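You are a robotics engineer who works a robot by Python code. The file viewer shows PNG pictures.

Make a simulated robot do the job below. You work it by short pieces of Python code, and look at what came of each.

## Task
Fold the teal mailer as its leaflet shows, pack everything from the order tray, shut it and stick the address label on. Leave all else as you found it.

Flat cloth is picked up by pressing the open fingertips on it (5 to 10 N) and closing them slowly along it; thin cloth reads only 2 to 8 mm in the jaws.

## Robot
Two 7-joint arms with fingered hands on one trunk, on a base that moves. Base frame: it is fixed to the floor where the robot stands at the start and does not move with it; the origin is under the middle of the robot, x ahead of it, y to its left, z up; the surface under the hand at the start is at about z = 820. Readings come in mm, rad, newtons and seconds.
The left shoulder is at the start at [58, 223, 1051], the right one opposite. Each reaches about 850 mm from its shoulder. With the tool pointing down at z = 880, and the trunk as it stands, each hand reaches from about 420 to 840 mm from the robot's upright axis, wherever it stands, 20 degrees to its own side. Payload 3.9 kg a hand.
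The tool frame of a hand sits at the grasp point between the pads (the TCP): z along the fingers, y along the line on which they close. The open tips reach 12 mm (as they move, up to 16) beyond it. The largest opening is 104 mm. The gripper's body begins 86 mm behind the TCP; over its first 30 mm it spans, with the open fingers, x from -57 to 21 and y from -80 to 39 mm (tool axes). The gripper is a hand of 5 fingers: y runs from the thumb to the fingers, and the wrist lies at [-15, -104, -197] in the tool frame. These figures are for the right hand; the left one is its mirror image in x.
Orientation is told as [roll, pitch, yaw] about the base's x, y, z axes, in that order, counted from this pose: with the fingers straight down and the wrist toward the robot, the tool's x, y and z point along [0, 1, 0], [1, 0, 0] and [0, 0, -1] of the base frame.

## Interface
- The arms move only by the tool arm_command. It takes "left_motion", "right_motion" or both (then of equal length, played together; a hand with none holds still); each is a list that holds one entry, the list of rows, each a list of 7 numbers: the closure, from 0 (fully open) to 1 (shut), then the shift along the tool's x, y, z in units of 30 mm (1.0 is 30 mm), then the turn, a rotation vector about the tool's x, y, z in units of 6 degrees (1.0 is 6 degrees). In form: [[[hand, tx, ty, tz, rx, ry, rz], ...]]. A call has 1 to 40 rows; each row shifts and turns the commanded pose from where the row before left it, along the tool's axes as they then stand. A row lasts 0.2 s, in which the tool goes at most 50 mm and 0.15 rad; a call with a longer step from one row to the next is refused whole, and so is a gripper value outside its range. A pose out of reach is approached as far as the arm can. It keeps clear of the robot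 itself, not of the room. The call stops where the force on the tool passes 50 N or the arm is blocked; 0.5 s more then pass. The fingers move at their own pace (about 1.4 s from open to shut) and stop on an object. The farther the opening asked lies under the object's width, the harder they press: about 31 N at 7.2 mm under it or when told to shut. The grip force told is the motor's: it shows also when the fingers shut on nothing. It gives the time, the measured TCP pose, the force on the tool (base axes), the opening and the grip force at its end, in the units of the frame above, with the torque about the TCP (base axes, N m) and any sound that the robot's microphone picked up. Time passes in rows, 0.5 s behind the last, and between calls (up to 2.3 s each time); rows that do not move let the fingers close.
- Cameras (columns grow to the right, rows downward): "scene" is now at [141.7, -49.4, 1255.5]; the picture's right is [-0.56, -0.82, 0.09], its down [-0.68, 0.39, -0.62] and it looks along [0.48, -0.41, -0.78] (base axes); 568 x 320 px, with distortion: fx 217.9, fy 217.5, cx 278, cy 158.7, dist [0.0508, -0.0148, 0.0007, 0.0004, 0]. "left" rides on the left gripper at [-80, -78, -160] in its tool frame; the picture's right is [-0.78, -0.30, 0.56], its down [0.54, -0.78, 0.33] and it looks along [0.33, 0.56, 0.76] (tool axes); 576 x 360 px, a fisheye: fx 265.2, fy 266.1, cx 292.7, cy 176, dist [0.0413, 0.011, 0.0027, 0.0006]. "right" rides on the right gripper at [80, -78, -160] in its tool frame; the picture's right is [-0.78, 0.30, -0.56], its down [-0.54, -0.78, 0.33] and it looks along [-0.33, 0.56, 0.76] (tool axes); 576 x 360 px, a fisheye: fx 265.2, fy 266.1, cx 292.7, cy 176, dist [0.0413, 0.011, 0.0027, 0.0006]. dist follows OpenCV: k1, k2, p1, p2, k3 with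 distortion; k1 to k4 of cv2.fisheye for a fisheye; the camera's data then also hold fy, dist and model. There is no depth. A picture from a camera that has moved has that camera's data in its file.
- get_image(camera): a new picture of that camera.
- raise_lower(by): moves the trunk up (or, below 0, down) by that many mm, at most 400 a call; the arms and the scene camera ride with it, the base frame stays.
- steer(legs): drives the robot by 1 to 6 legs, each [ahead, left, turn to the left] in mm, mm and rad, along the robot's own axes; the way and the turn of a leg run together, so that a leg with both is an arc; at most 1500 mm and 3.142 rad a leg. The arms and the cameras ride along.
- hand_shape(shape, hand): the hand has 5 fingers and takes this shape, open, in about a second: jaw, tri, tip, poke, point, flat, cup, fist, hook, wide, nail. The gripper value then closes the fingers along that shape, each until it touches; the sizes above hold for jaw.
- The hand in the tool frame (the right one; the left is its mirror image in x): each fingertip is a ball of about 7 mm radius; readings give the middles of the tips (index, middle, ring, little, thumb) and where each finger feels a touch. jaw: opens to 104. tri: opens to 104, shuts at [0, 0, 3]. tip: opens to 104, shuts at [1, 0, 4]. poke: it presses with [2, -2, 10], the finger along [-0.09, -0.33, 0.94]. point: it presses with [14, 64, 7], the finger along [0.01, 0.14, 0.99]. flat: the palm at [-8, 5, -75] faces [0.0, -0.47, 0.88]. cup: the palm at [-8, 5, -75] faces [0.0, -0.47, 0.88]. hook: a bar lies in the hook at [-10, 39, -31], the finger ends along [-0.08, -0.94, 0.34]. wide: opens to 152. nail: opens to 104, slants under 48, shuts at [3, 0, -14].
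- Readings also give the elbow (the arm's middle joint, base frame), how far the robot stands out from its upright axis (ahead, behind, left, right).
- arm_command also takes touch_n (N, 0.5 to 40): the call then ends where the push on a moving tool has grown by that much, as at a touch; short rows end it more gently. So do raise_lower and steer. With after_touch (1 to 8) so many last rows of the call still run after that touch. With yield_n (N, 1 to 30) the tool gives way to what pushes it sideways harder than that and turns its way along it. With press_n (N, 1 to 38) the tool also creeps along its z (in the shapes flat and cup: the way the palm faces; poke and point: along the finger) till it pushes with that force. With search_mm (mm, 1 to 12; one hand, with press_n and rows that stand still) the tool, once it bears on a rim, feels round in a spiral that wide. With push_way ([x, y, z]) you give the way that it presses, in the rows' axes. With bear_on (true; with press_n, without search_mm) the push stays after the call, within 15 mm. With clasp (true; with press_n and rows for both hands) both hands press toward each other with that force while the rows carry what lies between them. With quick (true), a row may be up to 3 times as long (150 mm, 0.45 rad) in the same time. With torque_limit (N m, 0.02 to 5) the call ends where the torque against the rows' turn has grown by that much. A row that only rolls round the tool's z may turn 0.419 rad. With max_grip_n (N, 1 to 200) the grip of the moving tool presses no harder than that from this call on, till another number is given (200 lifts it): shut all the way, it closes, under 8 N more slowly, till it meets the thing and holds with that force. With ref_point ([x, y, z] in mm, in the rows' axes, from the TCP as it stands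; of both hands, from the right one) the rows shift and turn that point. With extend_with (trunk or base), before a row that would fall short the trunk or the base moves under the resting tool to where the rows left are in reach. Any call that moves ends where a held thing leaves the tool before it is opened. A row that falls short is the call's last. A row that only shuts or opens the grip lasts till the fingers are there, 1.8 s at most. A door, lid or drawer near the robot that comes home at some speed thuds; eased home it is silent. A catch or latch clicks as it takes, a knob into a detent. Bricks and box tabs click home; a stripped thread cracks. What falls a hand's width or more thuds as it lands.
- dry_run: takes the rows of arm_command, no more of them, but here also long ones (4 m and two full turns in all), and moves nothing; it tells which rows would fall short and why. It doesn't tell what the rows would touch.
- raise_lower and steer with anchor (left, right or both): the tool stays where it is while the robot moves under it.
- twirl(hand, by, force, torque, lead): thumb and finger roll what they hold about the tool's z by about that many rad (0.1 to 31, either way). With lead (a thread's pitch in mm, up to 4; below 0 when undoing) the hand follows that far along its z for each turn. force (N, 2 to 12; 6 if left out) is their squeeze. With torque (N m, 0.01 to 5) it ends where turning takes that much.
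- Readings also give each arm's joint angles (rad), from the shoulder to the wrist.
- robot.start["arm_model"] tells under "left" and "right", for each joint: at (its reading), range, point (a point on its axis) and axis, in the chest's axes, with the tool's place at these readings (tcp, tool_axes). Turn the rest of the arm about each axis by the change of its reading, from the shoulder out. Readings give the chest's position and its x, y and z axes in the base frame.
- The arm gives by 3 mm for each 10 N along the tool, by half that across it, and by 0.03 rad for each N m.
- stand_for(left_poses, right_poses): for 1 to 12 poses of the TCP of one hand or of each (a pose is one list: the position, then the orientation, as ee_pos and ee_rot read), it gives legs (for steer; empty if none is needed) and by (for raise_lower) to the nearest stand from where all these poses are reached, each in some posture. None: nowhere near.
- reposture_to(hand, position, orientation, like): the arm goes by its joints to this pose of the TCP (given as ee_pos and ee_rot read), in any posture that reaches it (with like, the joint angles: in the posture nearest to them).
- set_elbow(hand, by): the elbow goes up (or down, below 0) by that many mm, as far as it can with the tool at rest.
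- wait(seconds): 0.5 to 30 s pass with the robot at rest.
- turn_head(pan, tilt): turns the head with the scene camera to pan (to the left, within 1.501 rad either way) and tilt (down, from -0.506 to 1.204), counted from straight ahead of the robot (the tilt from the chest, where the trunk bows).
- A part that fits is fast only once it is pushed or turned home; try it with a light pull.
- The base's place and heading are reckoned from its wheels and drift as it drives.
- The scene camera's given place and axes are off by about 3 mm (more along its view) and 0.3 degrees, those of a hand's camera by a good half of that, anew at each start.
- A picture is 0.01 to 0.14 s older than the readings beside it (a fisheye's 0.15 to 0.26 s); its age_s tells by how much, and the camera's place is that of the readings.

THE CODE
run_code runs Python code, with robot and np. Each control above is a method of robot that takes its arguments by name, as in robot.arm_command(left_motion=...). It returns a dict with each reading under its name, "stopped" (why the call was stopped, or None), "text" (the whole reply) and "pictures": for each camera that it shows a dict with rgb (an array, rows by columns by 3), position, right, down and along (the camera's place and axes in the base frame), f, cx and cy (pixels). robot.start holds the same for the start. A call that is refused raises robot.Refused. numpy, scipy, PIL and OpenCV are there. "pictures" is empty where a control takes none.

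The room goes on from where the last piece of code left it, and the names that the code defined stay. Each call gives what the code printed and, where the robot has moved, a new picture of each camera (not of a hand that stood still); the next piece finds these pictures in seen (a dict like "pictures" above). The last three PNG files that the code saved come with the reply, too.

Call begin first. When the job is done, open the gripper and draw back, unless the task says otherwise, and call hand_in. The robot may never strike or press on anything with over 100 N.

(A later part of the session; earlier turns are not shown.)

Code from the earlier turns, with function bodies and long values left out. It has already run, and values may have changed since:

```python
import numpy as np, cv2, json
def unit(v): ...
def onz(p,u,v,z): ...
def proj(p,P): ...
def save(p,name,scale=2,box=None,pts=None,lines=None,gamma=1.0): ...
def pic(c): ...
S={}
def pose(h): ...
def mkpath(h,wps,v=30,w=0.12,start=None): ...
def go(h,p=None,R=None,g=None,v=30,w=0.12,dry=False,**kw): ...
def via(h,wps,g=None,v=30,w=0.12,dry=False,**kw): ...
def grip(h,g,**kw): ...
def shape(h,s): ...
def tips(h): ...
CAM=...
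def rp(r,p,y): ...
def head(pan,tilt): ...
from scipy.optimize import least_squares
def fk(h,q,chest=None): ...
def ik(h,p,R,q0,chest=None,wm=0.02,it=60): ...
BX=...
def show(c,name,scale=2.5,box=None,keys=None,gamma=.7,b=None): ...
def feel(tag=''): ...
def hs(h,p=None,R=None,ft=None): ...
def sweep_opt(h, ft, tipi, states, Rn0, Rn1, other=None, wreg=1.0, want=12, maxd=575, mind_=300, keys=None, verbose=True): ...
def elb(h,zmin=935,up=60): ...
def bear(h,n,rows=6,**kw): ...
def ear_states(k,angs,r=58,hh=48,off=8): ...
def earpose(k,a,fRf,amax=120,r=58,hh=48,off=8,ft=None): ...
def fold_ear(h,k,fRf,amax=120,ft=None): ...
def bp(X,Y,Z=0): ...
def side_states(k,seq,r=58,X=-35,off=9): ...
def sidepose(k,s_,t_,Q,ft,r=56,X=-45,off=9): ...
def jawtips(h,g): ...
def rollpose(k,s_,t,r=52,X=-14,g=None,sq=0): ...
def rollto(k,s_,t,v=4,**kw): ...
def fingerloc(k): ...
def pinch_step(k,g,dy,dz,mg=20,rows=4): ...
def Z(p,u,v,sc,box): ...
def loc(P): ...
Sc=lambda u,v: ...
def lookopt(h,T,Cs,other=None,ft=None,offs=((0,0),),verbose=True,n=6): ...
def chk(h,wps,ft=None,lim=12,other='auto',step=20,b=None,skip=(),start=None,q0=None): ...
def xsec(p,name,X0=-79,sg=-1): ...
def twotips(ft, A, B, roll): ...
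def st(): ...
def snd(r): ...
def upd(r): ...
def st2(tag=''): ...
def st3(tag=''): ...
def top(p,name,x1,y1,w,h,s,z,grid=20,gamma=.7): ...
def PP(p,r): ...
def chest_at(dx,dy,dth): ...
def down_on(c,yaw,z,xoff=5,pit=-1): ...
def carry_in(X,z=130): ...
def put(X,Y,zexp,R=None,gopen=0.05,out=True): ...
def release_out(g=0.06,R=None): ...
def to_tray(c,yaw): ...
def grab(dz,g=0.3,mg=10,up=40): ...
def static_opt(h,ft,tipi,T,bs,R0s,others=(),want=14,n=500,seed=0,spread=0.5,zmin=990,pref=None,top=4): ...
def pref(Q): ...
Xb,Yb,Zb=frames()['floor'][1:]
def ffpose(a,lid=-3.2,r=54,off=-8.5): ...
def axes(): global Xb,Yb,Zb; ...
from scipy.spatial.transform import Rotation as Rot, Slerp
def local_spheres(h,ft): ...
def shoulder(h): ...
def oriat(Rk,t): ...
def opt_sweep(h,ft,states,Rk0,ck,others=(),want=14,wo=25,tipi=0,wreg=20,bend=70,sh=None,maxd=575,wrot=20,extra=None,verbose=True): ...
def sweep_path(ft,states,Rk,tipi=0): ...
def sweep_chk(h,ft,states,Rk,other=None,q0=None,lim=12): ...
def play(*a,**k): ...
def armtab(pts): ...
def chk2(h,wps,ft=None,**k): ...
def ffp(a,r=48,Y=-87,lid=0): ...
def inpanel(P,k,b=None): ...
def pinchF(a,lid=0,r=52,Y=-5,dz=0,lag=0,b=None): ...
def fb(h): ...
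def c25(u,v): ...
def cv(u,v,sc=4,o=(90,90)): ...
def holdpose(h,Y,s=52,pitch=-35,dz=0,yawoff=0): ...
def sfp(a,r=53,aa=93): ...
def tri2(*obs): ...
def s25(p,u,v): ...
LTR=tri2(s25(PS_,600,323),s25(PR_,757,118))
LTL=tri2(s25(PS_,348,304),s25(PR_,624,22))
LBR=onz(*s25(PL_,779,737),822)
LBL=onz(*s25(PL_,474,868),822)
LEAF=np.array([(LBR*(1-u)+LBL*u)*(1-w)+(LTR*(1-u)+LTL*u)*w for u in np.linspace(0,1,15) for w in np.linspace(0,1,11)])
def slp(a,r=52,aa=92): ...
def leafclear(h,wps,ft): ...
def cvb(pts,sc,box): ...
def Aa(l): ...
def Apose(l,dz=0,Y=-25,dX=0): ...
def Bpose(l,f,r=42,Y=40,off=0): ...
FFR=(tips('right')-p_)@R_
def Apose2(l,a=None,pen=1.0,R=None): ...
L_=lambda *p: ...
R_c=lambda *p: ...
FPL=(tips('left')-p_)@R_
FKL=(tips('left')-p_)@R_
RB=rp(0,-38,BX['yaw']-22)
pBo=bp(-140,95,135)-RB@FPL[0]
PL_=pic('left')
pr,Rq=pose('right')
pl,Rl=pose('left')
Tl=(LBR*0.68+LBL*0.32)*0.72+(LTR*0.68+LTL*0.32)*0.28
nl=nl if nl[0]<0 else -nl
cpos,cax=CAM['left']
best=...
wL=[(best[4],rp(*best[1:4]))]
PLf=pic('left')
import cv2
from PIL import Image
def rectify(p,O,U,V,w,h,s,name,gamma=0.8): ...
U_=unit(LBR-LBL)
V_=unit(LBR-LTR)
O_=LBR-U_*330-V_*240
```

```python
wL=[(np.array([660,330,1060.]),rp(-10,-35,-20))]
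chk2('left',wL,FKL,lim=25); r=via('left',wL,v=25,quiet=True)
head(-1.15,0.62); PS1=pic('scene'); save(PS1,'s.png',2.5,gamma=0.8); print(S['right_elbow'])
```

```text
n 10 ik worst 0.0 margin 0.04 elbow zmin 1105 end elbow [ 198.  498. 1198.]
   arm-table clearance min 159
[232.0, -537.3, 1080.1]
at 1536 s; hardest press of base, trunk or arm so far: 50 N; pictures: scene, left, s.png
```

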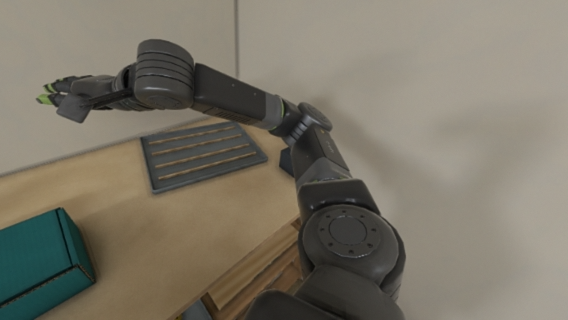

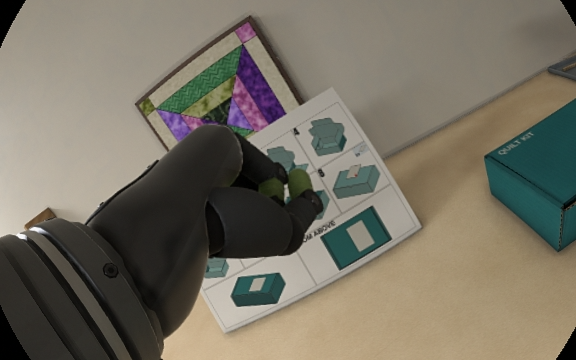

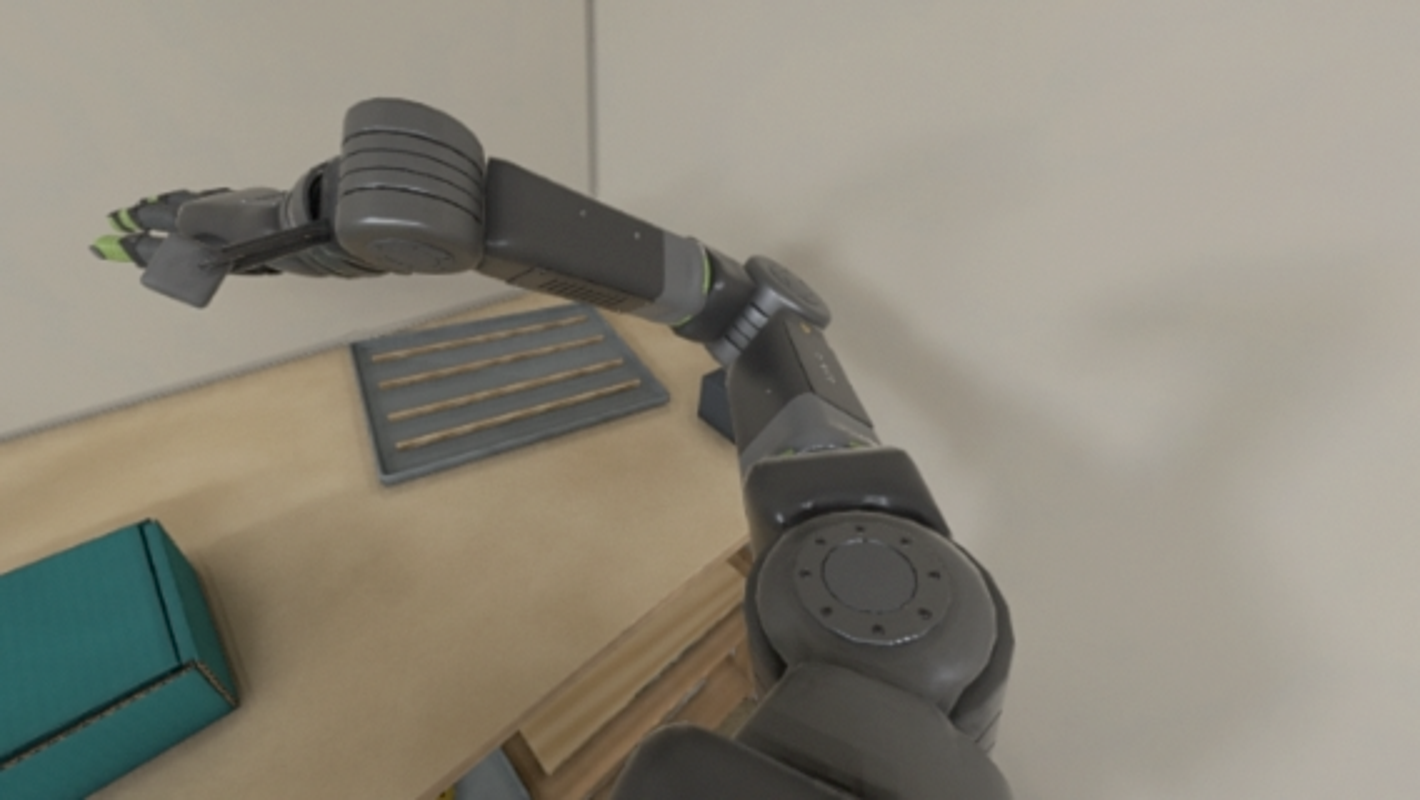

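```python
LBc=np.array([237.,-684.5,904]); Ld=unit(np.array([0.917,-0.399,0])); Ll=np.array([0.399,0.917,0]); Lnear=LBc-57.5*Ld
wn=unit(np.array([0.341,0.940,0])); w0=np.array([110,-750,0.])
def wallc(pts): return min((q-w0)@wn for q in pts[1:])-55
def ikall(h,p,R,n=24,seed=0,shift=np.zeros(3)):
    rng=np.random.default_rng(seed); lo,hi=np.array(robot.start['arm_model'][h]['range']).T; out=[]
    for i in range(n):
        q0=rng.uniform(lo*0.7+hi*0.3,lo*0.3+hi*0.7) if i else np.array(S[h+'_joint angles'])
        q,e,mg,pts=ik(h,p-shift,R,q0,it=80); pts=pts+shift
        if e<1.5: out.append((round(mg,2),q.round(2),pts[3].round(),round(armtab(pts)),round(wallc(pts))))
    return out
for dy in (0,-20,-40,-60):
  for pi in (-85,-70):
    R_=rp(0,pi,-23.5+dy); p_=Lnear+14*Ld
    o_=ikall('right',p_,R_,n=10); o_.sort(key=lambda t:-t[0])
    print(dy,pi,'wrist',(p_+R_@np.array([-15,-104,-197.])).round()); [print('     ',t) for t in o_[:2]]
```

```text
0 -85 wrist [   3. -599.  818.]
      (np.float64(0.54), array([-0.62,  0.18,  1.18,  1.61, -0.03,  0.94,  0.94]), array([-115., -323.,  860.]), 54, 47)
      (np.float64(0.52), array([-0.01,  0.12,  1.74,  1.61, -0.94,  1.26,  1.59]), array([  49., -301.,  784.]), 54, 47)
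0 -70 wrist [ -11. -593.  874.]
      (np.float64(0.53), array([-0.04,  0.13,  1.78,  1.77, -1.24,  1.24,  1.86]), array([  38., -307.,  786.]), 80, 48)
      (np.float64(0.52), array([-0.11,  0.12,  1.73,  1.77,  1.96, -1.17, -1.31]), array([  17., -303.,  790.]), 80, 48)
-20 -85 wrist [  38. -537.  818.]
      (np.float64(0.46), array([-0.63,  0.06,  1.07,  1.84,  0.35,  0.66,  0.36]), array([-121., -281.,  855.]), 48, 102)
      (np.float64(0.45), array([-0.7 ,  0.1 ,  1.  ,  1.84,  0.53,  0.71,  0.22]), array([-137., -295.,  872.]), 48, 102)
-20 -70 wrist [  27. -526.  874.]
      (np.float64(0.41), array([-0.74,  0.05,  1.12,  2.02,  0.29,  0.31,  0.5 ]), array([-149., -279.,  882.]), 74, 106)
      (np.float64(0.4), array([ 0.29,  0.  ,  1.93,  2.02, -1.59,  1.17,  1.86]), array([ 143., -262.,  781.]), 74, 106)
-40 -85 wrist [  92. -490.  818.]
      (np.float64(0.48), array([-0.67,  0.08,  0.85,  1.98,  1.11,  0.76, -0.6 ]), array([-129., -287.,  863.]), 24, 151)
      (np.float64(0.37), array([-0.52, -0.03,  0.98,  1.98,  0.85,  0.59, -0.42]), array([ -94., -251.,  832.]), 24, 151)
-40 -70 wrist [  85. -476.  874.]
      (np.float64(0.34), array([-0.63, -0.02,  1.  ,  2.18,  1.64,  0.37, -1.11]), array([-123., -257.,  854.]), 53, 158)
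      (np.float64(0.31), array([ 0.66, -0.09,  2.04,  2.18, -1.82,  1.06,  1.68]), array([ 255., -230.,  821.]), -3, 158)
-60 -85 wrist [ 159. -465.  818.]
      (np.float64(0.49), array([-0.51,  0.09,  0.74,  2.02,  1.35,  0.98, -1.16]), array([ -87., -288.,  831.]), -11, 188)
      (np.float64(0.21), array([-0.16, -0.19,  1.09,  2.02,  0.84,  0.54, -0.84]), array([  14., -200.,  788.]), -11, 188)
-60 -70 wrist [ 157. -450.  874.]
      (np.float64(0.29), array([-0.53,  0.07,  0.8 ,  2.22,  1.84,  0.88, -1.57]), array([ -93., -282.,  834.]), 26, 197)
      (np.float64(0.29), array([-0.39, -0.05,  0.91,  2.22, -1.34, -0.69,  1.5 ]), array([ -56., -244.,  810.]), 26, 197)
at 1536 s; hardest press of base, trunk or arm so far: 50 N; pictures: none, as the robot has not moved
```

```python
shape('right','tri')
JR=jawtips('right',0.5)
wR=[(np.array([545,-285,1010.]),rp(0,-70,0))]
chk2('right',wR,JR,lim=25)
r=via('right',wR,g=0.5,v=20); print(S['right_elbow'],S['right_joint angles'],round(armtab(fk('right',np.array(S['right_joint angles']))[2])),S['stands out'])
for t in sorted(ikall('right',*wR[0],n=14),key=lambda t:t[2][2]): print(t)
```

```text
n 6 ik worst 0.0 margin 0.06 elbow zmin 1014 end elbow [ 157. -551. 1014.]
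   arm-table clearance min 109
  | right joints allow a turn about the tool's z of: [2.269, -1.047]
  | hardest press of base, trunk or arm so far: 50 N
  | stops so far: 1
right [545.1, -283.4, 1009.4] rpy [0.2, -69.8, -0.3] F [0.3, 0.6, -0.2] w 51.7 g 0.1
[159.4, -553.3, 1016.9] [0.67, 1.276, -1.004, 2.384, -0.85, -1.115, 1.829] 110 [637.0, 406.0, 582.0, 602.0]
(np.float64(0.14), array([ 0.07,  0.08,  0.2 ,  2.38,  0.34, -0.5 , -0.16]), array([  99., -274.,  778.]), 30, 389)
(np.float64(0.14), array([ 0.07,  0.11,  0.19,  2.38,  0.29, -0.49, -0.1 ]), array([  97., -282.,  779.]), 30, 381)
(np.float64(0.14), array([ 0.07,  0.09,  0.2 ,  2.38,  0.32, -0.5 , -0.13]), array([  98., -277.,  779.]), 30, 385)
(np.float64(0.14), array([ 0.05,  0.19,  0.15,  2.38,  0.15, -0.47,  0.1 ]), array([  93., -309.,  783.]), 28, 354)
(np.float64(0.14), array([ 0.04,  0.29,  0.1 ,  2.38, -0.02, -0.47,  0.33]), array([  90., -339.,  791.]), 28, 325)
(np.float64(0.14), array([ 0.05,  0.72, -0.12,  2.38, -0.63, -0.63,  1.19]), array([  96., -457.,  857.]), 35, 215)
(np.float64(0.14), array([ 0.18,  1.04, -0.39,  2.38, -0.81, -0.86,  1.58]), array([ 122., -521.,  934.]), 72, 164)
(np.float64(0.14), array([ 0.57,  1.26, -0.89,  2.38, -0.85, -1.08,  1.81]), array([ 154., -549., 1008.]), 109, 149)
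(np.float64(0.14), array([ 1.02,  1.32, -1.39,  2.38, -0.85, -1.19,  1.92]), array([ 173., -554., 1046.]), 109, 150)
(np.float64(0.14), array([ 1.13,  1.32, -1.52,  2.38, -0.85, -1.21,  1.94]), array([ 178., -555., 1055.]), 109, 152)
(np.float64(0.14), array([ 1.37,  1.31, -1.77,  2.38, -0.85, -1.26,  1.98]), array([ 186., -554., 1071.]), 109, 155)
(np.float64(0.14), array([-0.97,  2.08,  0.42,  2.38, -0.77, -1.56,  2.27]), array([ 247., -523., 1170.]), 109, 205)
at 1539 s; hardest press of base, trunk or arm so far: 50 N; pictures: scene, right
```

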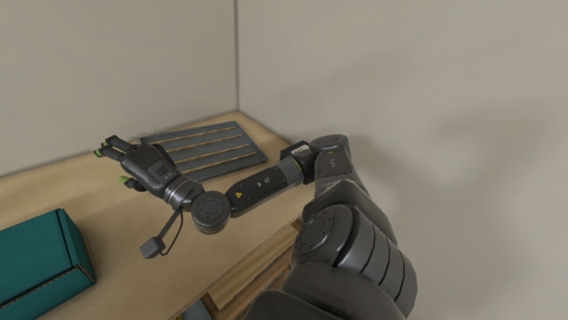

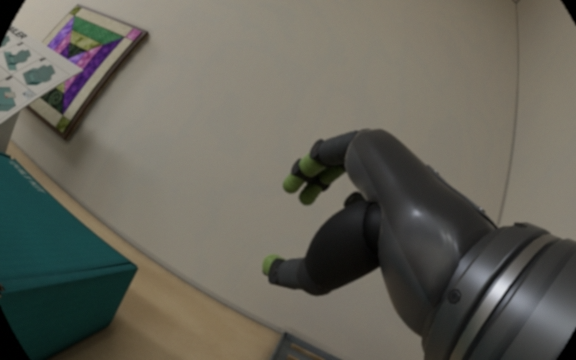

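```python
r=robot.steer(legs=[[-56,22,0]]); upd(r); print(r['stopped'],S['robot x, y, heading'])
r=robot.set_elbow(hand='right',by=-195); upd(r); pts_=fk('right',np.array(S['right_joint angles']))[2]
print(r['stopped'],S['right_elbow'],round(armtab(pts_)),round(wallc(pts_)))
# clearances over the turn
b0_=np.array(list(S['robot x, y, heading'][:2])+[0.]); ptl=fk('left',np.array(S['left_joint angles']))[2]
CR,rR,_=hs('right',ft=JR); CL,rL,_=hs('left',ft=FKL)
for an in (0,-15,-30,-43):
    M=Rot.from_euler('z',an,degrees=True).as_matrix(); f_=lambda P:(P-b0_)@M.T+b0_
    print(an,'R tab %.0f wall %.0f label %.0f | L tab %.0f leaf %.0f zmin %.0f'%(armtab(f_(pts_)),wallc(f_(pts_)),(np.linalg.norm(f_(CR)-LBc,axis=1)-rR).min()-70,armtab(f_(ptl)),np.linalg.norm(f_(CL)[:,None]-LEAF[None],axis=2).min(),(CL[:,2]-rL).min()), f_(pose('right')[0]).round())
```

```text
None [-12.1, 2.5, 0.006]
None [35.0, -395.1, 824.3] 74 256
0 R tab 74 wall 256 label 300 | L tab 280 leaf 321 zmin 1053 [ 488. -262. 1010.]
-15 R tab 120 wall 221 label 237 | L tab 270 leaf 228 zmin 1053 [ 403. -382. 1010.]
-30 R tab 150 wall 214 label 148 | L tab 270 leaf 217 zmin 1053 [ 289. -477. 1010.]
-43 R tab 198 wall 225 label 111 | L tab 270 leaf 309 zmin 1053 [ 174. -532. 1010.]
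at 1543 s; hardest press of base, trunk or arm so far: 50 N; pictures: scene, right, left
```

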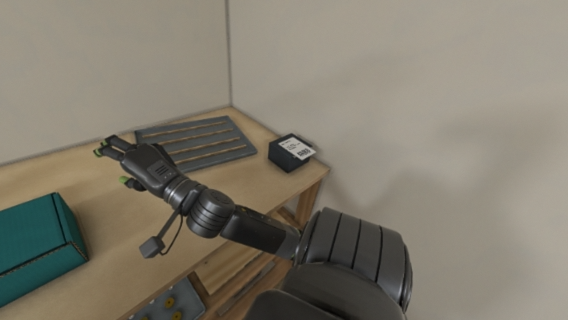

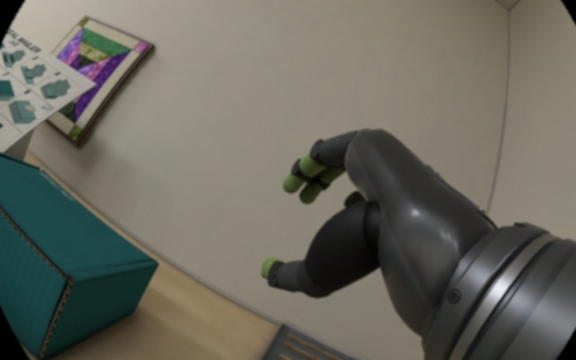

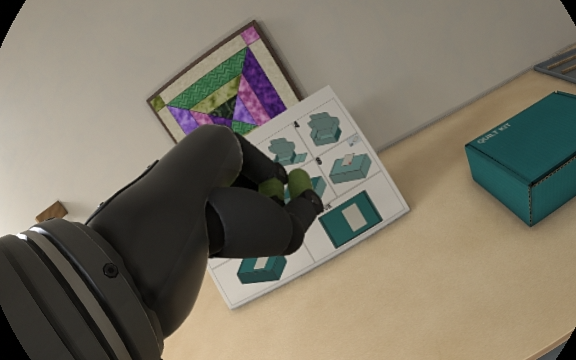

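```python
PS1=pic('scene')
r=robot.steer(legs=[[0,0,-0.755]]); upd(r); print(r['stopped'],S['robot x, y, heading'],S['chest position'])
head(-0.45,0.62); PS2=pic('scene'); PR_=pic('right')
c_=np.ravel(proj(PS1,LBc)); save(PS1,'s1.png',10,box=(int(c_[0]-45),int(c_[1]-35),int(c_[0]+45),int(c_[1]+35)),gamma=0.8); print(c_)
c_=np.ravel(proj(PS2,LBc)); print(c_)
save(PR_,'r.png',2,gamma=0.8)
```

```text
None [-7.7, 1.6, -0.769] [-8.0, 0.5, 1107.3]
[295.84207235 147.59114699]
[279.78644907 136.87383951]
at 1547 s; hardest press of base, trunk or arm so far: 50 N; pictures: scene, right, left, s1.png, r.png
```

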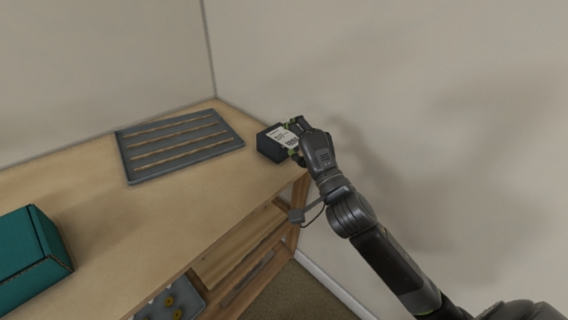

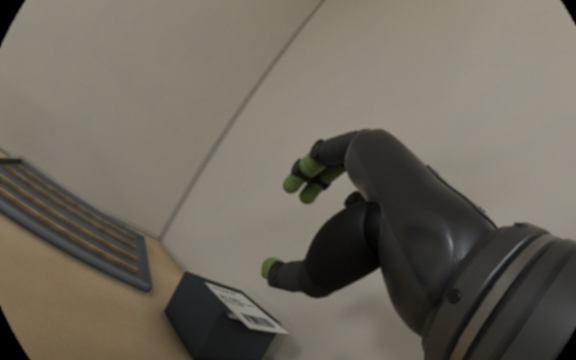

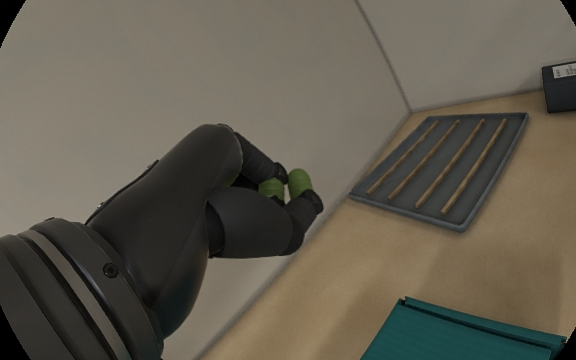

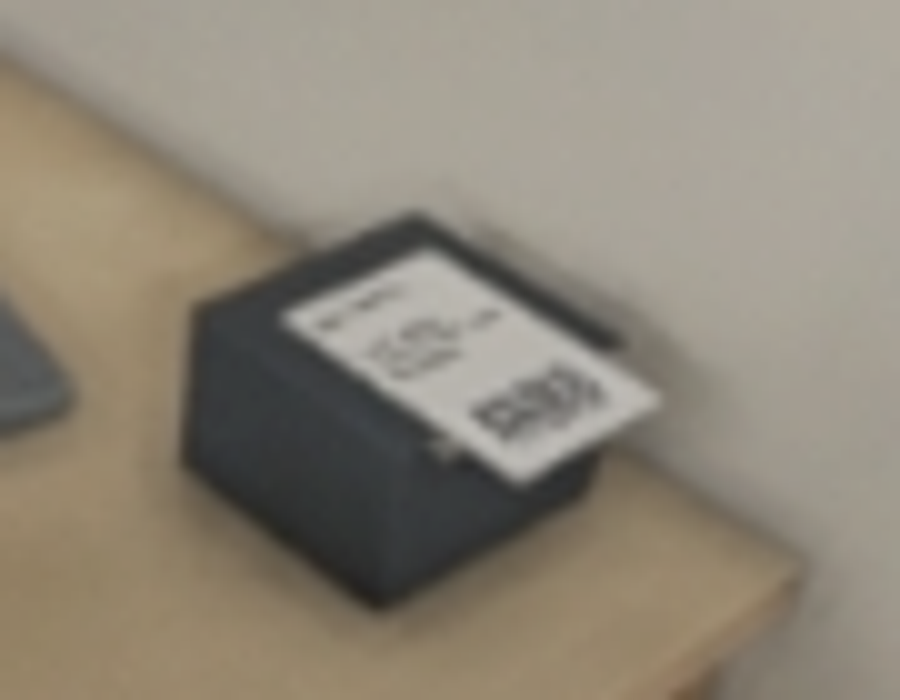

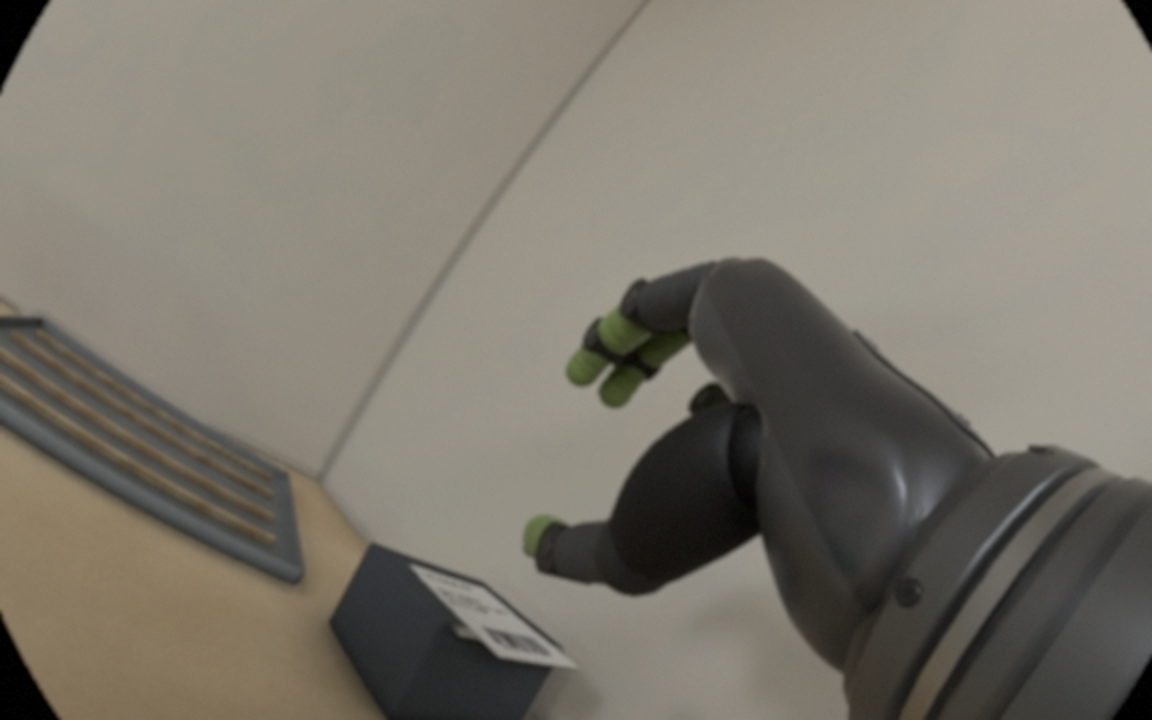

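```python
def chk3(h,wps,ft):
    chk2(h,wps,ft,lim=15)
    q_=np.array(S[h+'_joint angles']); m=1e9; mh=1e9
    for p_,R_ in mkpath(h,wps,v=20,w=0.15):
        q_,e_,mg_,pts_=ik(h,p_,R_,q_,it=25); m=min(m,wallc(pts_)); C_,r__,n_=hs(h,p_,R_,ft); mh=min(mh,((C_-w0)@wn-r__).min())
    print('   wall: arm %.0f hand %.0f'%(m,mh),q_.round(2))
RG=rp(0,-80,-36); aG=unit(np.array([np.cos(np.radians(-36)),np.sin(np.radians(-36)),0]))
wR=[(Lnear-75*aG+np.array([0,20,80.]),RG),(Lnear-70*aG+np.array([0,0,45.]),RG)]
chk3('right',wR,JR)
cpos,cax=CAM['left']; best=None; shL=shoulder('left'); print(shL)
for C_ in (np.array([360,-400,985.]),np.array([380,-420,985.]),np.array([400,-440,985.])):
  for ro in range(-40,41,10):
    for pi in range(-70,-9,10):
      for ya in range(-130,-39,10):
        R_=rp(ro,pi,ya); p_=C_-R_@cpos; d=(R_@cax).T@(Lnear+30*Ld-C_)
        if d[2]<0: continue
        u,v=d[0]/d[2],d[1]/d[2]; w_=p_+R_@np.array([15,-104,-197.]); dd=np.linalg.norm(w_-shL)
        Cc=hs('left',p_,R_,FKL); zl=(Cc[0][:,2]-Cc[1]).min()
        c=(u-0.5)**2+(v-0.1)**2+1e-5*(ro**2+(ya+85)**2)+1e-3*max(0,dd-570)**2+1e-3*max(0,925-zl)**2+1e-3*np.linalg.norm(C_-Lnear)
        if best is None or c<best[0]: best=(c,ro,pi,ya,p_,u,v,dd,zl,C_)
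print(best); wL=[(best[4],rp(*best[1:4]))]; chk3('left',wL,FKL)
```

```text
4 [ 125. -605.  972.] ik 0 table:wrist 8
   5 [ 126. -613.  961.] ik 0 table:wrist -2
   6 [ 128. -620.  949.] ik 0 table:wrist -14
n 7 ik worst 0.0 margin 0.21 elbow zmin 806 end elbow [-235. -277.  806.]
   arm-table clearance min 154
   wall: arm 104 hand 82 [ 0.01  0.41  0.26  1.89 -0.45  0.28  0.99]
[ 176.01643338  136.21723665 1103.66797425]
(np.float64(0.8857759883959238), 40, -50, -130, array([ 418.4711946 , -585.65703118,  999.02091922]), np.float64(0.9290104476607293), np.float64(-0.4072903524308797), np.float64(579.0984425124514), np.float64(956.6902607086689), array([ 360., -400.,  985.]))
n 25 ik worst 0.0 margin 0.13 elbow zmin 1011 end elbow [ 418.  -65. 1011.]
   arm-table clearance min 139
   wall: arm 369 hand 247 [ 1.37  0.13 -1.22  0.95 -0.4   0.21  1.13]
at 1547 s; hardest press of base, trunk or arm so far: 50 N; pictures: none, as the robot has not moved
```

```python
r=via('right',wR[:1],v=18,quiet=True); upd(robot.wait(seconds=0.6)); PRa=pic('right')
r=via('right',wR[1:],v=12); upd(robot.wait(seconds=0.6)); PRb=pic('right'); PS2=pic('scene')
print(S['right_elbow'])
def lab_corners(c,yaw,L=115,W=76):
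    d=np.array([np.cos(np.radians(yaw)),np.sin(np.radians(yaw)),0]); l=np.array([-d[1],d[0],0])
    return np.array([c+d*L/2+l*W/2,c+d*L/2-l*W/2,c-d*L/2-l*W/2,c-d*L/2+l*W/2])
for P_,n_ in ((PRa,'a.png'),(PRb,'b.png')):
    q_=np.array(proj(P_,lab_corners(LBc,-23.5))); print(q_.round(1))
    save(P_,n_,5,box=(120,170,380,360),gamma=0.8)
```

```text
| right joints allow a turn about the tool's z of: [1.222, -4.014]
  | hardest press of base, trunk or arm so far: 50 N
  | stops so far: 1
right [128.0, -621.4, 946.1] rpy [0.8, -80.0, -36.7] F [1.0, 0.9, 0.9] w 51.7 g 0.0
[-239.9, -281.0, 804.9]
[[165.5 264.4]
 [212.  286.5]
 [255.9 314.5]
 [195.9 290.9]]
[[166.2 233.6]
 [214.3 260.1]
 [261.9 281.3]
 [198.5 249.1]]
at 1551 s; hardest press of base, trunk or arm so far: 50 N; pictures: scene, right, a.png, b.png
```

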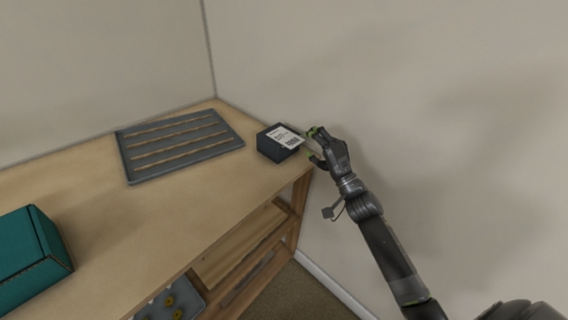

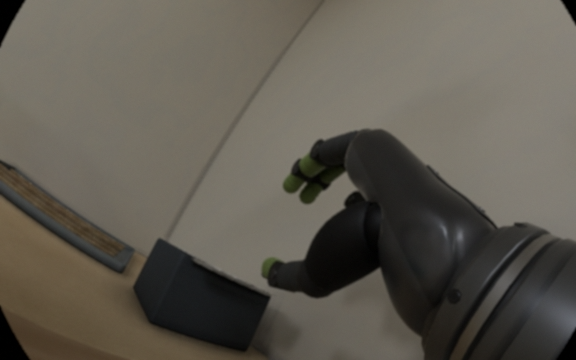

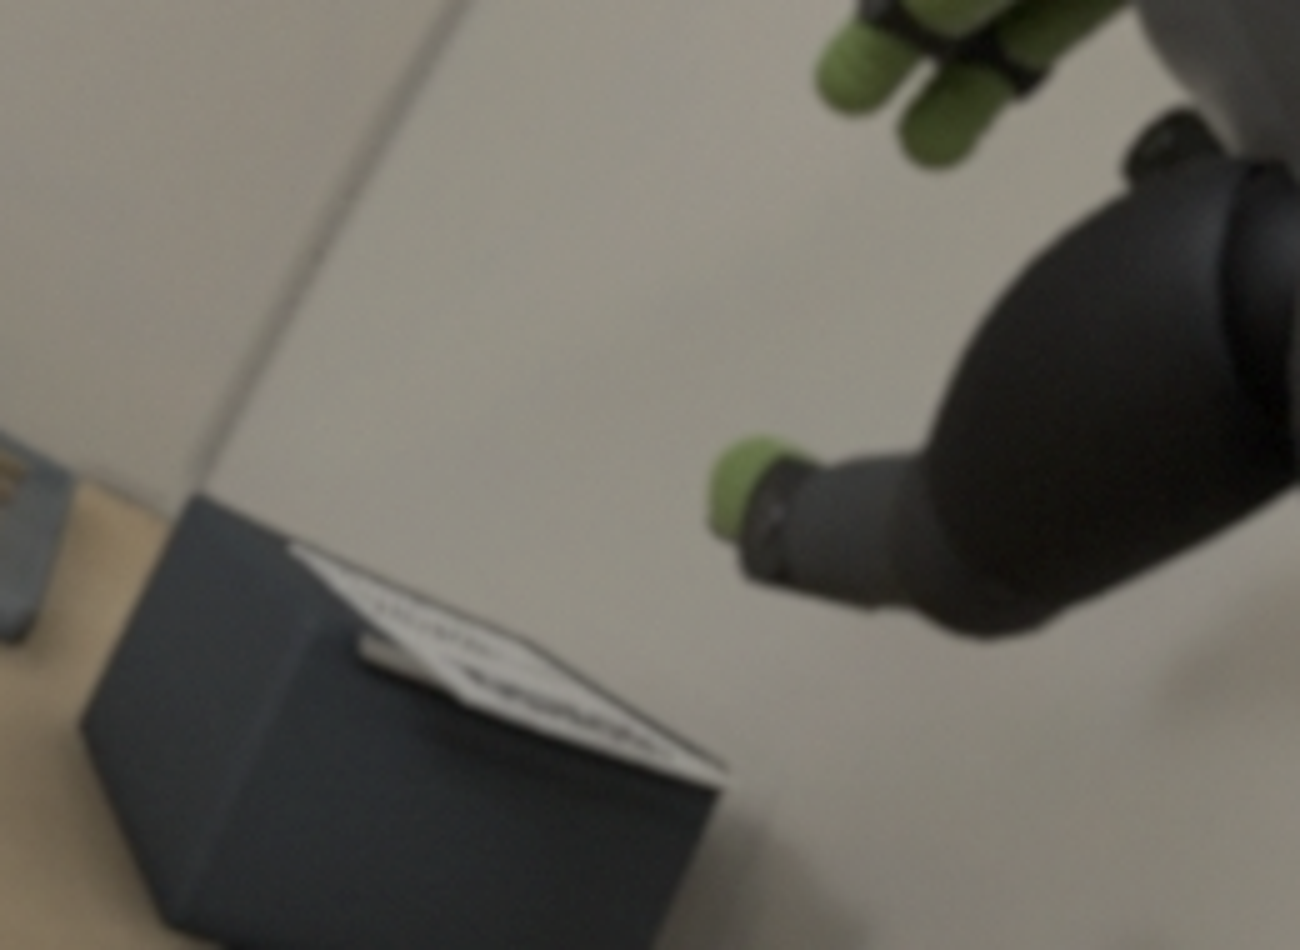

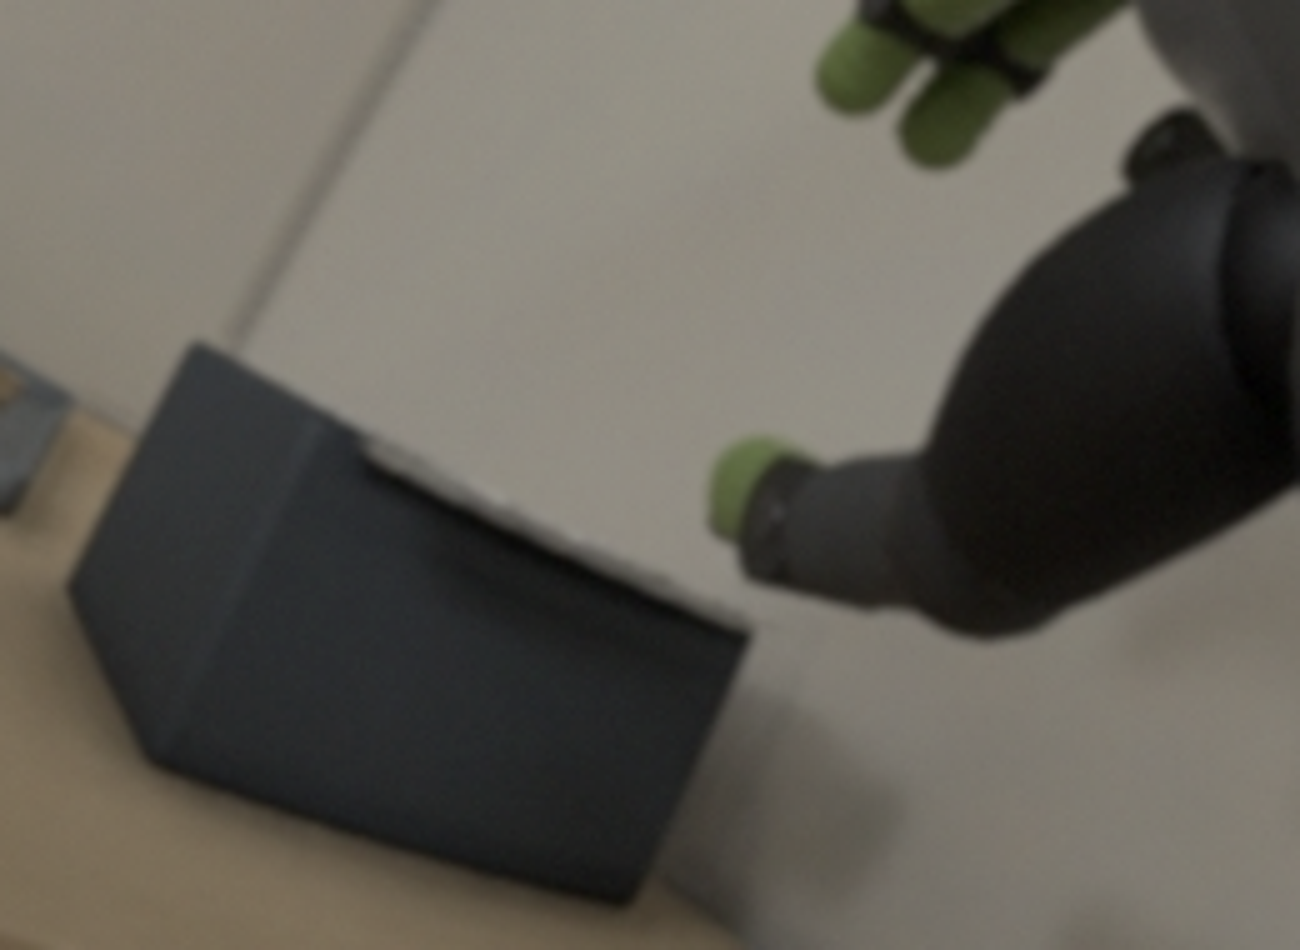

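```python
print(PRb['position'],PRa['position'])
def un(u,v,sc,o=(0,0)): return np.array([(u+.5)/sc-.5+o[0],(v+.5)/sc-.5+o[1]])
o5=(120,170)
OL=[(PR_,[un(411,565,2),un(478,585,2),un(577,667,2),un(499,657,2)]),(PRa,[un(290,546,5,o5),un(522,645,5,o5),un(735,785,5,o5),un(466,700,5,o5)])]
def resl(x):
    C_=lab_corners(x[:3],x[3],x[4],x[5]); r_=[(np.array(proj(P_,C_))-np.array(U)).ravel() for P_,U in OL]
    return np.r_[np.concatenate(r_),(x[2]-PRb['position'][2])*0.7,(x[4]-115)*0.3,(x[5]-76)*0.3]
o_=least_squares(resl,np.r_[LBc,-23.5,115,76]); print(o_.x.round(1),o_.fun.round(1)); XL=o_.x
def blk(x):
    C_=lab_corners(np.array([x[0],x[1],x[2]]),x[3],x[4],x[5]); B_=C_.copy(); B_[:,2]=820.5; return C_,B_
def resb(x):
    T_,B_=blk(x)
    it=[(PRa,T_[0],un(197,492,5,o5)),(PRa,B_[0],un(83,723,5,o5)),(PRa,T_[3],un(318,622,5,o5)),(PRa,B_[3],un(172,925,5,o5)),(PRa,T_[2],un(722,783,5,o5)),
        (PRb,T_[0],un(197,342,5,o5)),(PRb,B_[0],un(68,587,5,o5)),(PRb,B_[3],un(152,760,5,o5)),(PRb,T_[3],un(312,420,5,o5)),(PRb,T_[2],un(752,632,5,o5)),(PRb,B_[2],un(628,906,5,o5)),
        (PR_,T_[0],un(372,543,2)),(PR_,B_[0],un(330,623,2)),(PR_,T_[1],un(482,582,2))]
    return np.concatenate([np.ravel(proj(P_,X_))-U for P_,X_,U in it])
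o2=least_squares(resb,[265,-700,900,-23.5,100,120]); print(o2.x.round(1),o2.fun.round(1))
LBc=XL[:3]; Lyaw=XL[3]; Ld=np.array([np.cos(np.radians(Lyaw)),np.sin(np.radians(Lyaw)),0]); Ll=np.array([-Ld[1],Ld[0],0]); Lnear=LBc-XL[4]/2*Ld
print('near',Lnear.round(1),'block front beyond near edge',(blk(o2.x)[0][2:].mean(0)-Lnear)@Ld)
bar=onz(PRa,*un(362,645,5,o5),XL[2]-2.5); print('bar left end',(bar-Lnear)@Ld,(bar-Lnear)@Ll)
```

```text
[  36.3 -456.7  898.1] [  31.6 -430.   934.2]
[ 221.1 -697.3  896.   -24.   114.5   71.8] [-0.4 -0.2  1.5  1.8 -1.2  0.3 -0.5 -1.   0.6 -0.7 -2.1 -1.1  1.8  1.
  0.5 -1.  -1.4 -0.1 -1.2]
[ 251.  -714.2  892.7  -23.4  106.4  117.4] [-0.2  0.7 -0.3  0.7 -1.1 -1.3 -0.9 -0.8  0.6 -2.4 -0.   1.7  0.2  1.8
 -0.1  1.1  1.4  1.5  0.2  0.3 -0.1  1.1 -0.7 -0.5 -1.1 -0.6 -0.4 -0.1]
near [ 168.8 -674.   896. ] block front beyond near edge 38.20498806862208
bar left end 22.81395174872589 49.065424736345925
at 1551 s; hardest press of base, trunk or arm so far: 50 N; pictures: none, as the robot has not moved
```

```python
RG=rp(0,-86,-35); aG=RG[:,2]
Tg=Lnear+13*Ld; Tg[2]=897.3; pG=Tg-RG@np.array([0,0,3.])
wR=[(pG-62*aG+np.array([0,0,15.]),RG),(pG-35*aG,RG)]
chk3('right',wR+[(pG,RG)],jawtips('right',0.65))
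r=via('right',wR,g=0.65,v=8,w=0.05); upd(robot.wait(seconds=0.6))
print(np.array([[(t-Lnear)@Ld,(t-Lnear)@Ll,t[2]] for t in tips('right')]).round(1))
PRc=pic('right'); q_=np.array(proj(PRc,lab_corners(np.r_[LBc[:2],897.3],Lyaw)))
save(PRc,'a.png',5,box=(150,120,400,320),gamma=0.7,pts=q_)
PS2=pic('scene'); c_=np.ravel(proj(PS2,Lnear)); save(PS2,'s.png',10,box=(int(c_[0]-45),int(c_[1]-35),int(c_[0]+45),int(c_[1]+35)),gamma=0.8)
```

```text
0 [ 128. -632.  932.] ik 0 table:wrist -44
   1 [ 128. -642.  917.] ik 0 table:wrist -72
   2 [ 139. -650.  908.] ik 0 table:wrist -81
   3 [ 150. -658.  900.] ik 0 table:wrist -89
   4 [ 164. -668.  899.] ik 0 table:wrist -91
   5 [ 178. -678.  898.] ik 0 table:wrist -92
n 6 ik worst 0.0 margin 0.70 elbow zmin 795 end elbow [-150. -311.  802.]
   arm-table clearance min 64
   wall: arm 63 hand 46 [ 0.29  0.3   0.22  1.4  -0.36  0.63  0.75]
  | right joints allow a turn about the tool's z of: [1.222, -3.665]
  | hardest press of base, trunk or arm so far: 50 N
  | stops so far: 1
right [149.5, -658.3, 901.4] rpy [-3.0, -86.1, -31.9] F [-0.1, 0.5, -0.8] w 36.9 g 0.2
[[-16.2  13.9 925.5]
 [-20.4  -3.1 926.4]
 [-82.5  -8.2 898.5]
 [-92.2 -18.4 898.2]
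 [-22.4   5.9 875.3]]
Traceback (most recent call last):
  File "code252", line 8, in <module>
    save(PRc,'a.png',5,box=(150,120,400,320),gamma=0.7,pts=q_)
    ~~~~^^^^^^^^^^^^^^^^^^^^^^^^^^^^^^^^^^^^^^^^^^^^^^^^^^^^^^
ValueError: operands could not be broadcast together with shapes (4,2) (3,)
at 1554 s; hardest press of base, trunk or arm so far: 50 N; pictures: scene, right
```

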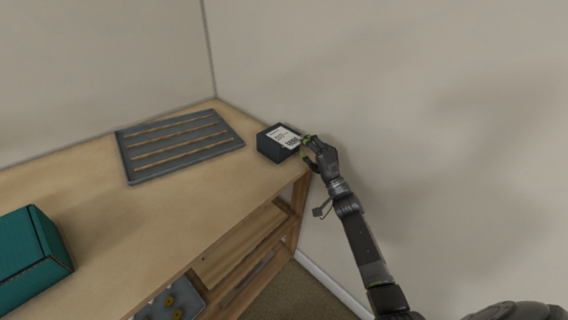

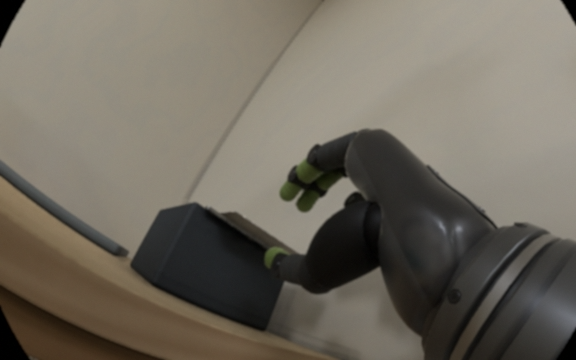

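```python
LC=lab_corners(np.r_[LBc[:2],897.3],Lyaw)
save(PRc,'a.png',7,box=(170,160,350,290),gamma=0.6,pts=list(LC)+list(tips('right')[[0,1,4]]))
print(np.array(proj(PRc,LC)).round(1))
PS2=pic('scene'); c_=np.ravel(proj(PS2,Lnear)); save(PS2,'s.png',10,box=(int(c_[0]-45),int(c_[1]-35),int(c_[0]+45),int(c_[1]+35)),gamma=0.8,pts=list(LC)+list(tips('right')[[0,1,4]]))
```

```text
[[183.5 217. ]
 [235.2 249.3]
 [300.9 254.4]
 [234.9 210. ]]
at 1554 s; hardest press of base, trunk or arm so far: 50 N; pictures: a.png, s.png
```

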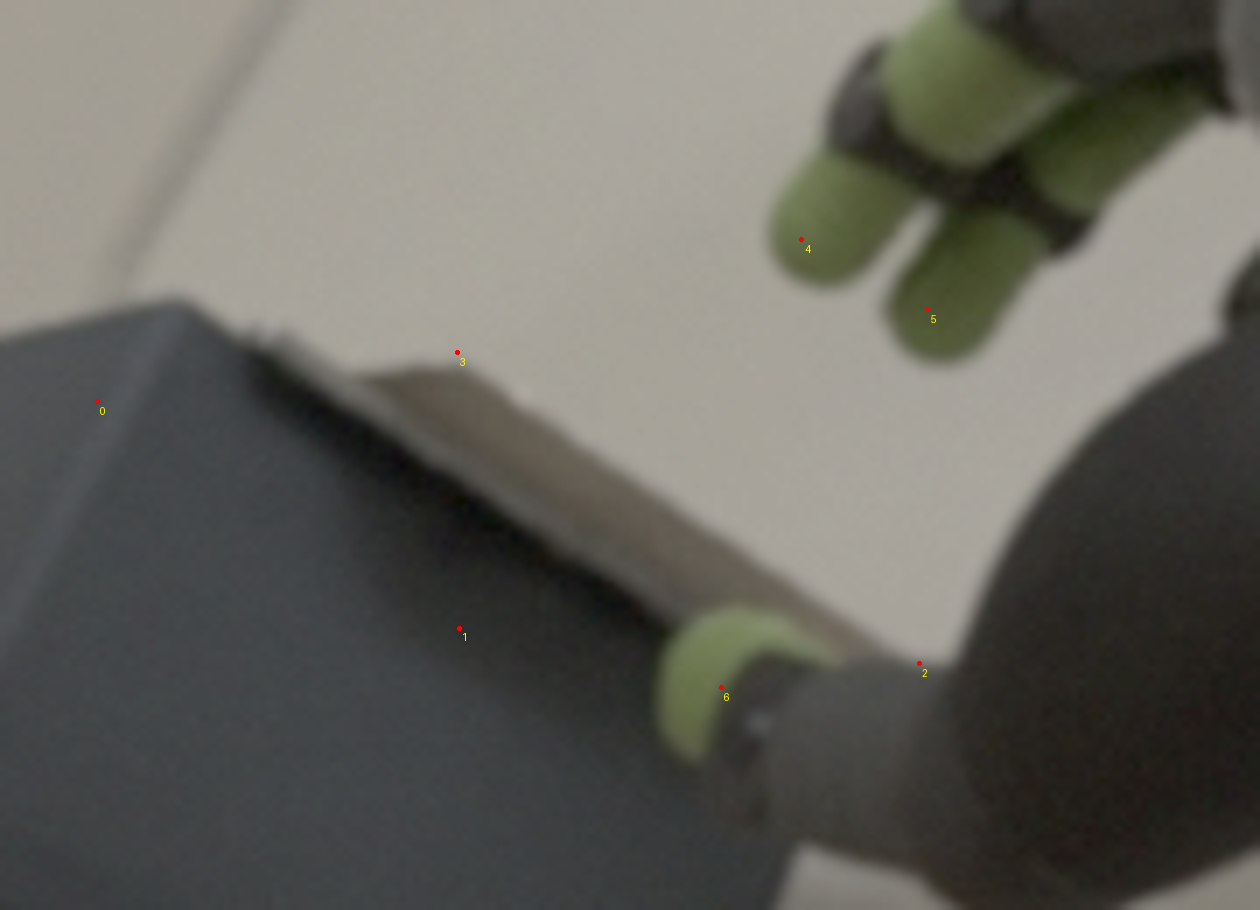

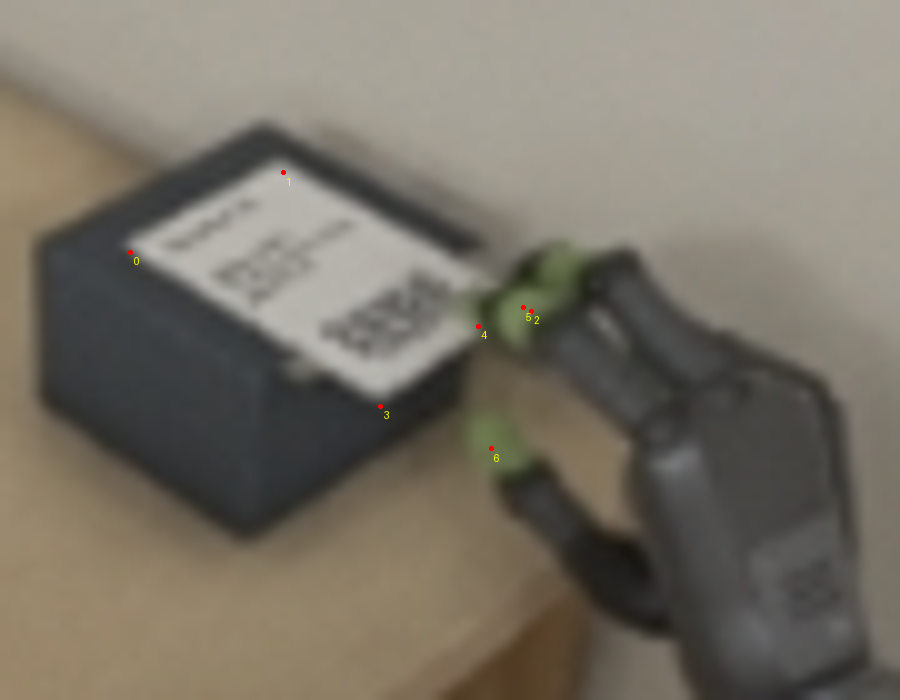

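```python
Tg=Lnear+11.5*Ld; Tg[2]=896.2; pG=Tg-RG@np.array([0,0,3.])
r=go('right',pG,RG,v=5,touch_n=2.5,quiet=True); print(r['stopped'])
r=grip('right',0.86); 
print(np.array([[(t-Lnear)@Ld,(t-Lnear)@Ll,t[2]] for t in tips('right')]).round(1)); feel('pre')
PRc=pic('right'); save(PRc,'a.png',7,box=(210,130,390,270),gamma=0.6)
PS2=pic('scene'); c_=np.ravel(proj(PS2,Lnear)); save(PS2,'s.png',10,box=(int(c_[0]-45),int(c_[1]-35),int(c_[0]+45),int(c_[1]+35)),gamma=0.8)
```

```text
None
  | left_mean force: [0.25, -0.05, 0.06]
  | right_mean force: [0.11, -0.21, 0.12]
  | right joints allow a turn about the tool's z of: [1.047, -3.665]
  | hardest press of base, trunk or arm so far: 50 N
  | stops so far: 1
right [176.4, -677.3, 895.9] rpy [-2.9, -86.1, -32.1] F [-0.4, 0.5, 0.1] w 17.0 g 0.0
[[ 14.3   7.7 909.6]
 [ 11.4  -9.1 909.9]
 [-50.4 -14.3 892.8]
 [-60.1 -23.5 891.4]
 [  9.5   0.  881.2]]
pre L [0.04, 0.21, 0.21] [] R [0.01, -0.05, -0.31] []
at 1558 s; hardest press of base, trunk or arm so far: 50 N; pictures: scene, right, a.png, s.png
```

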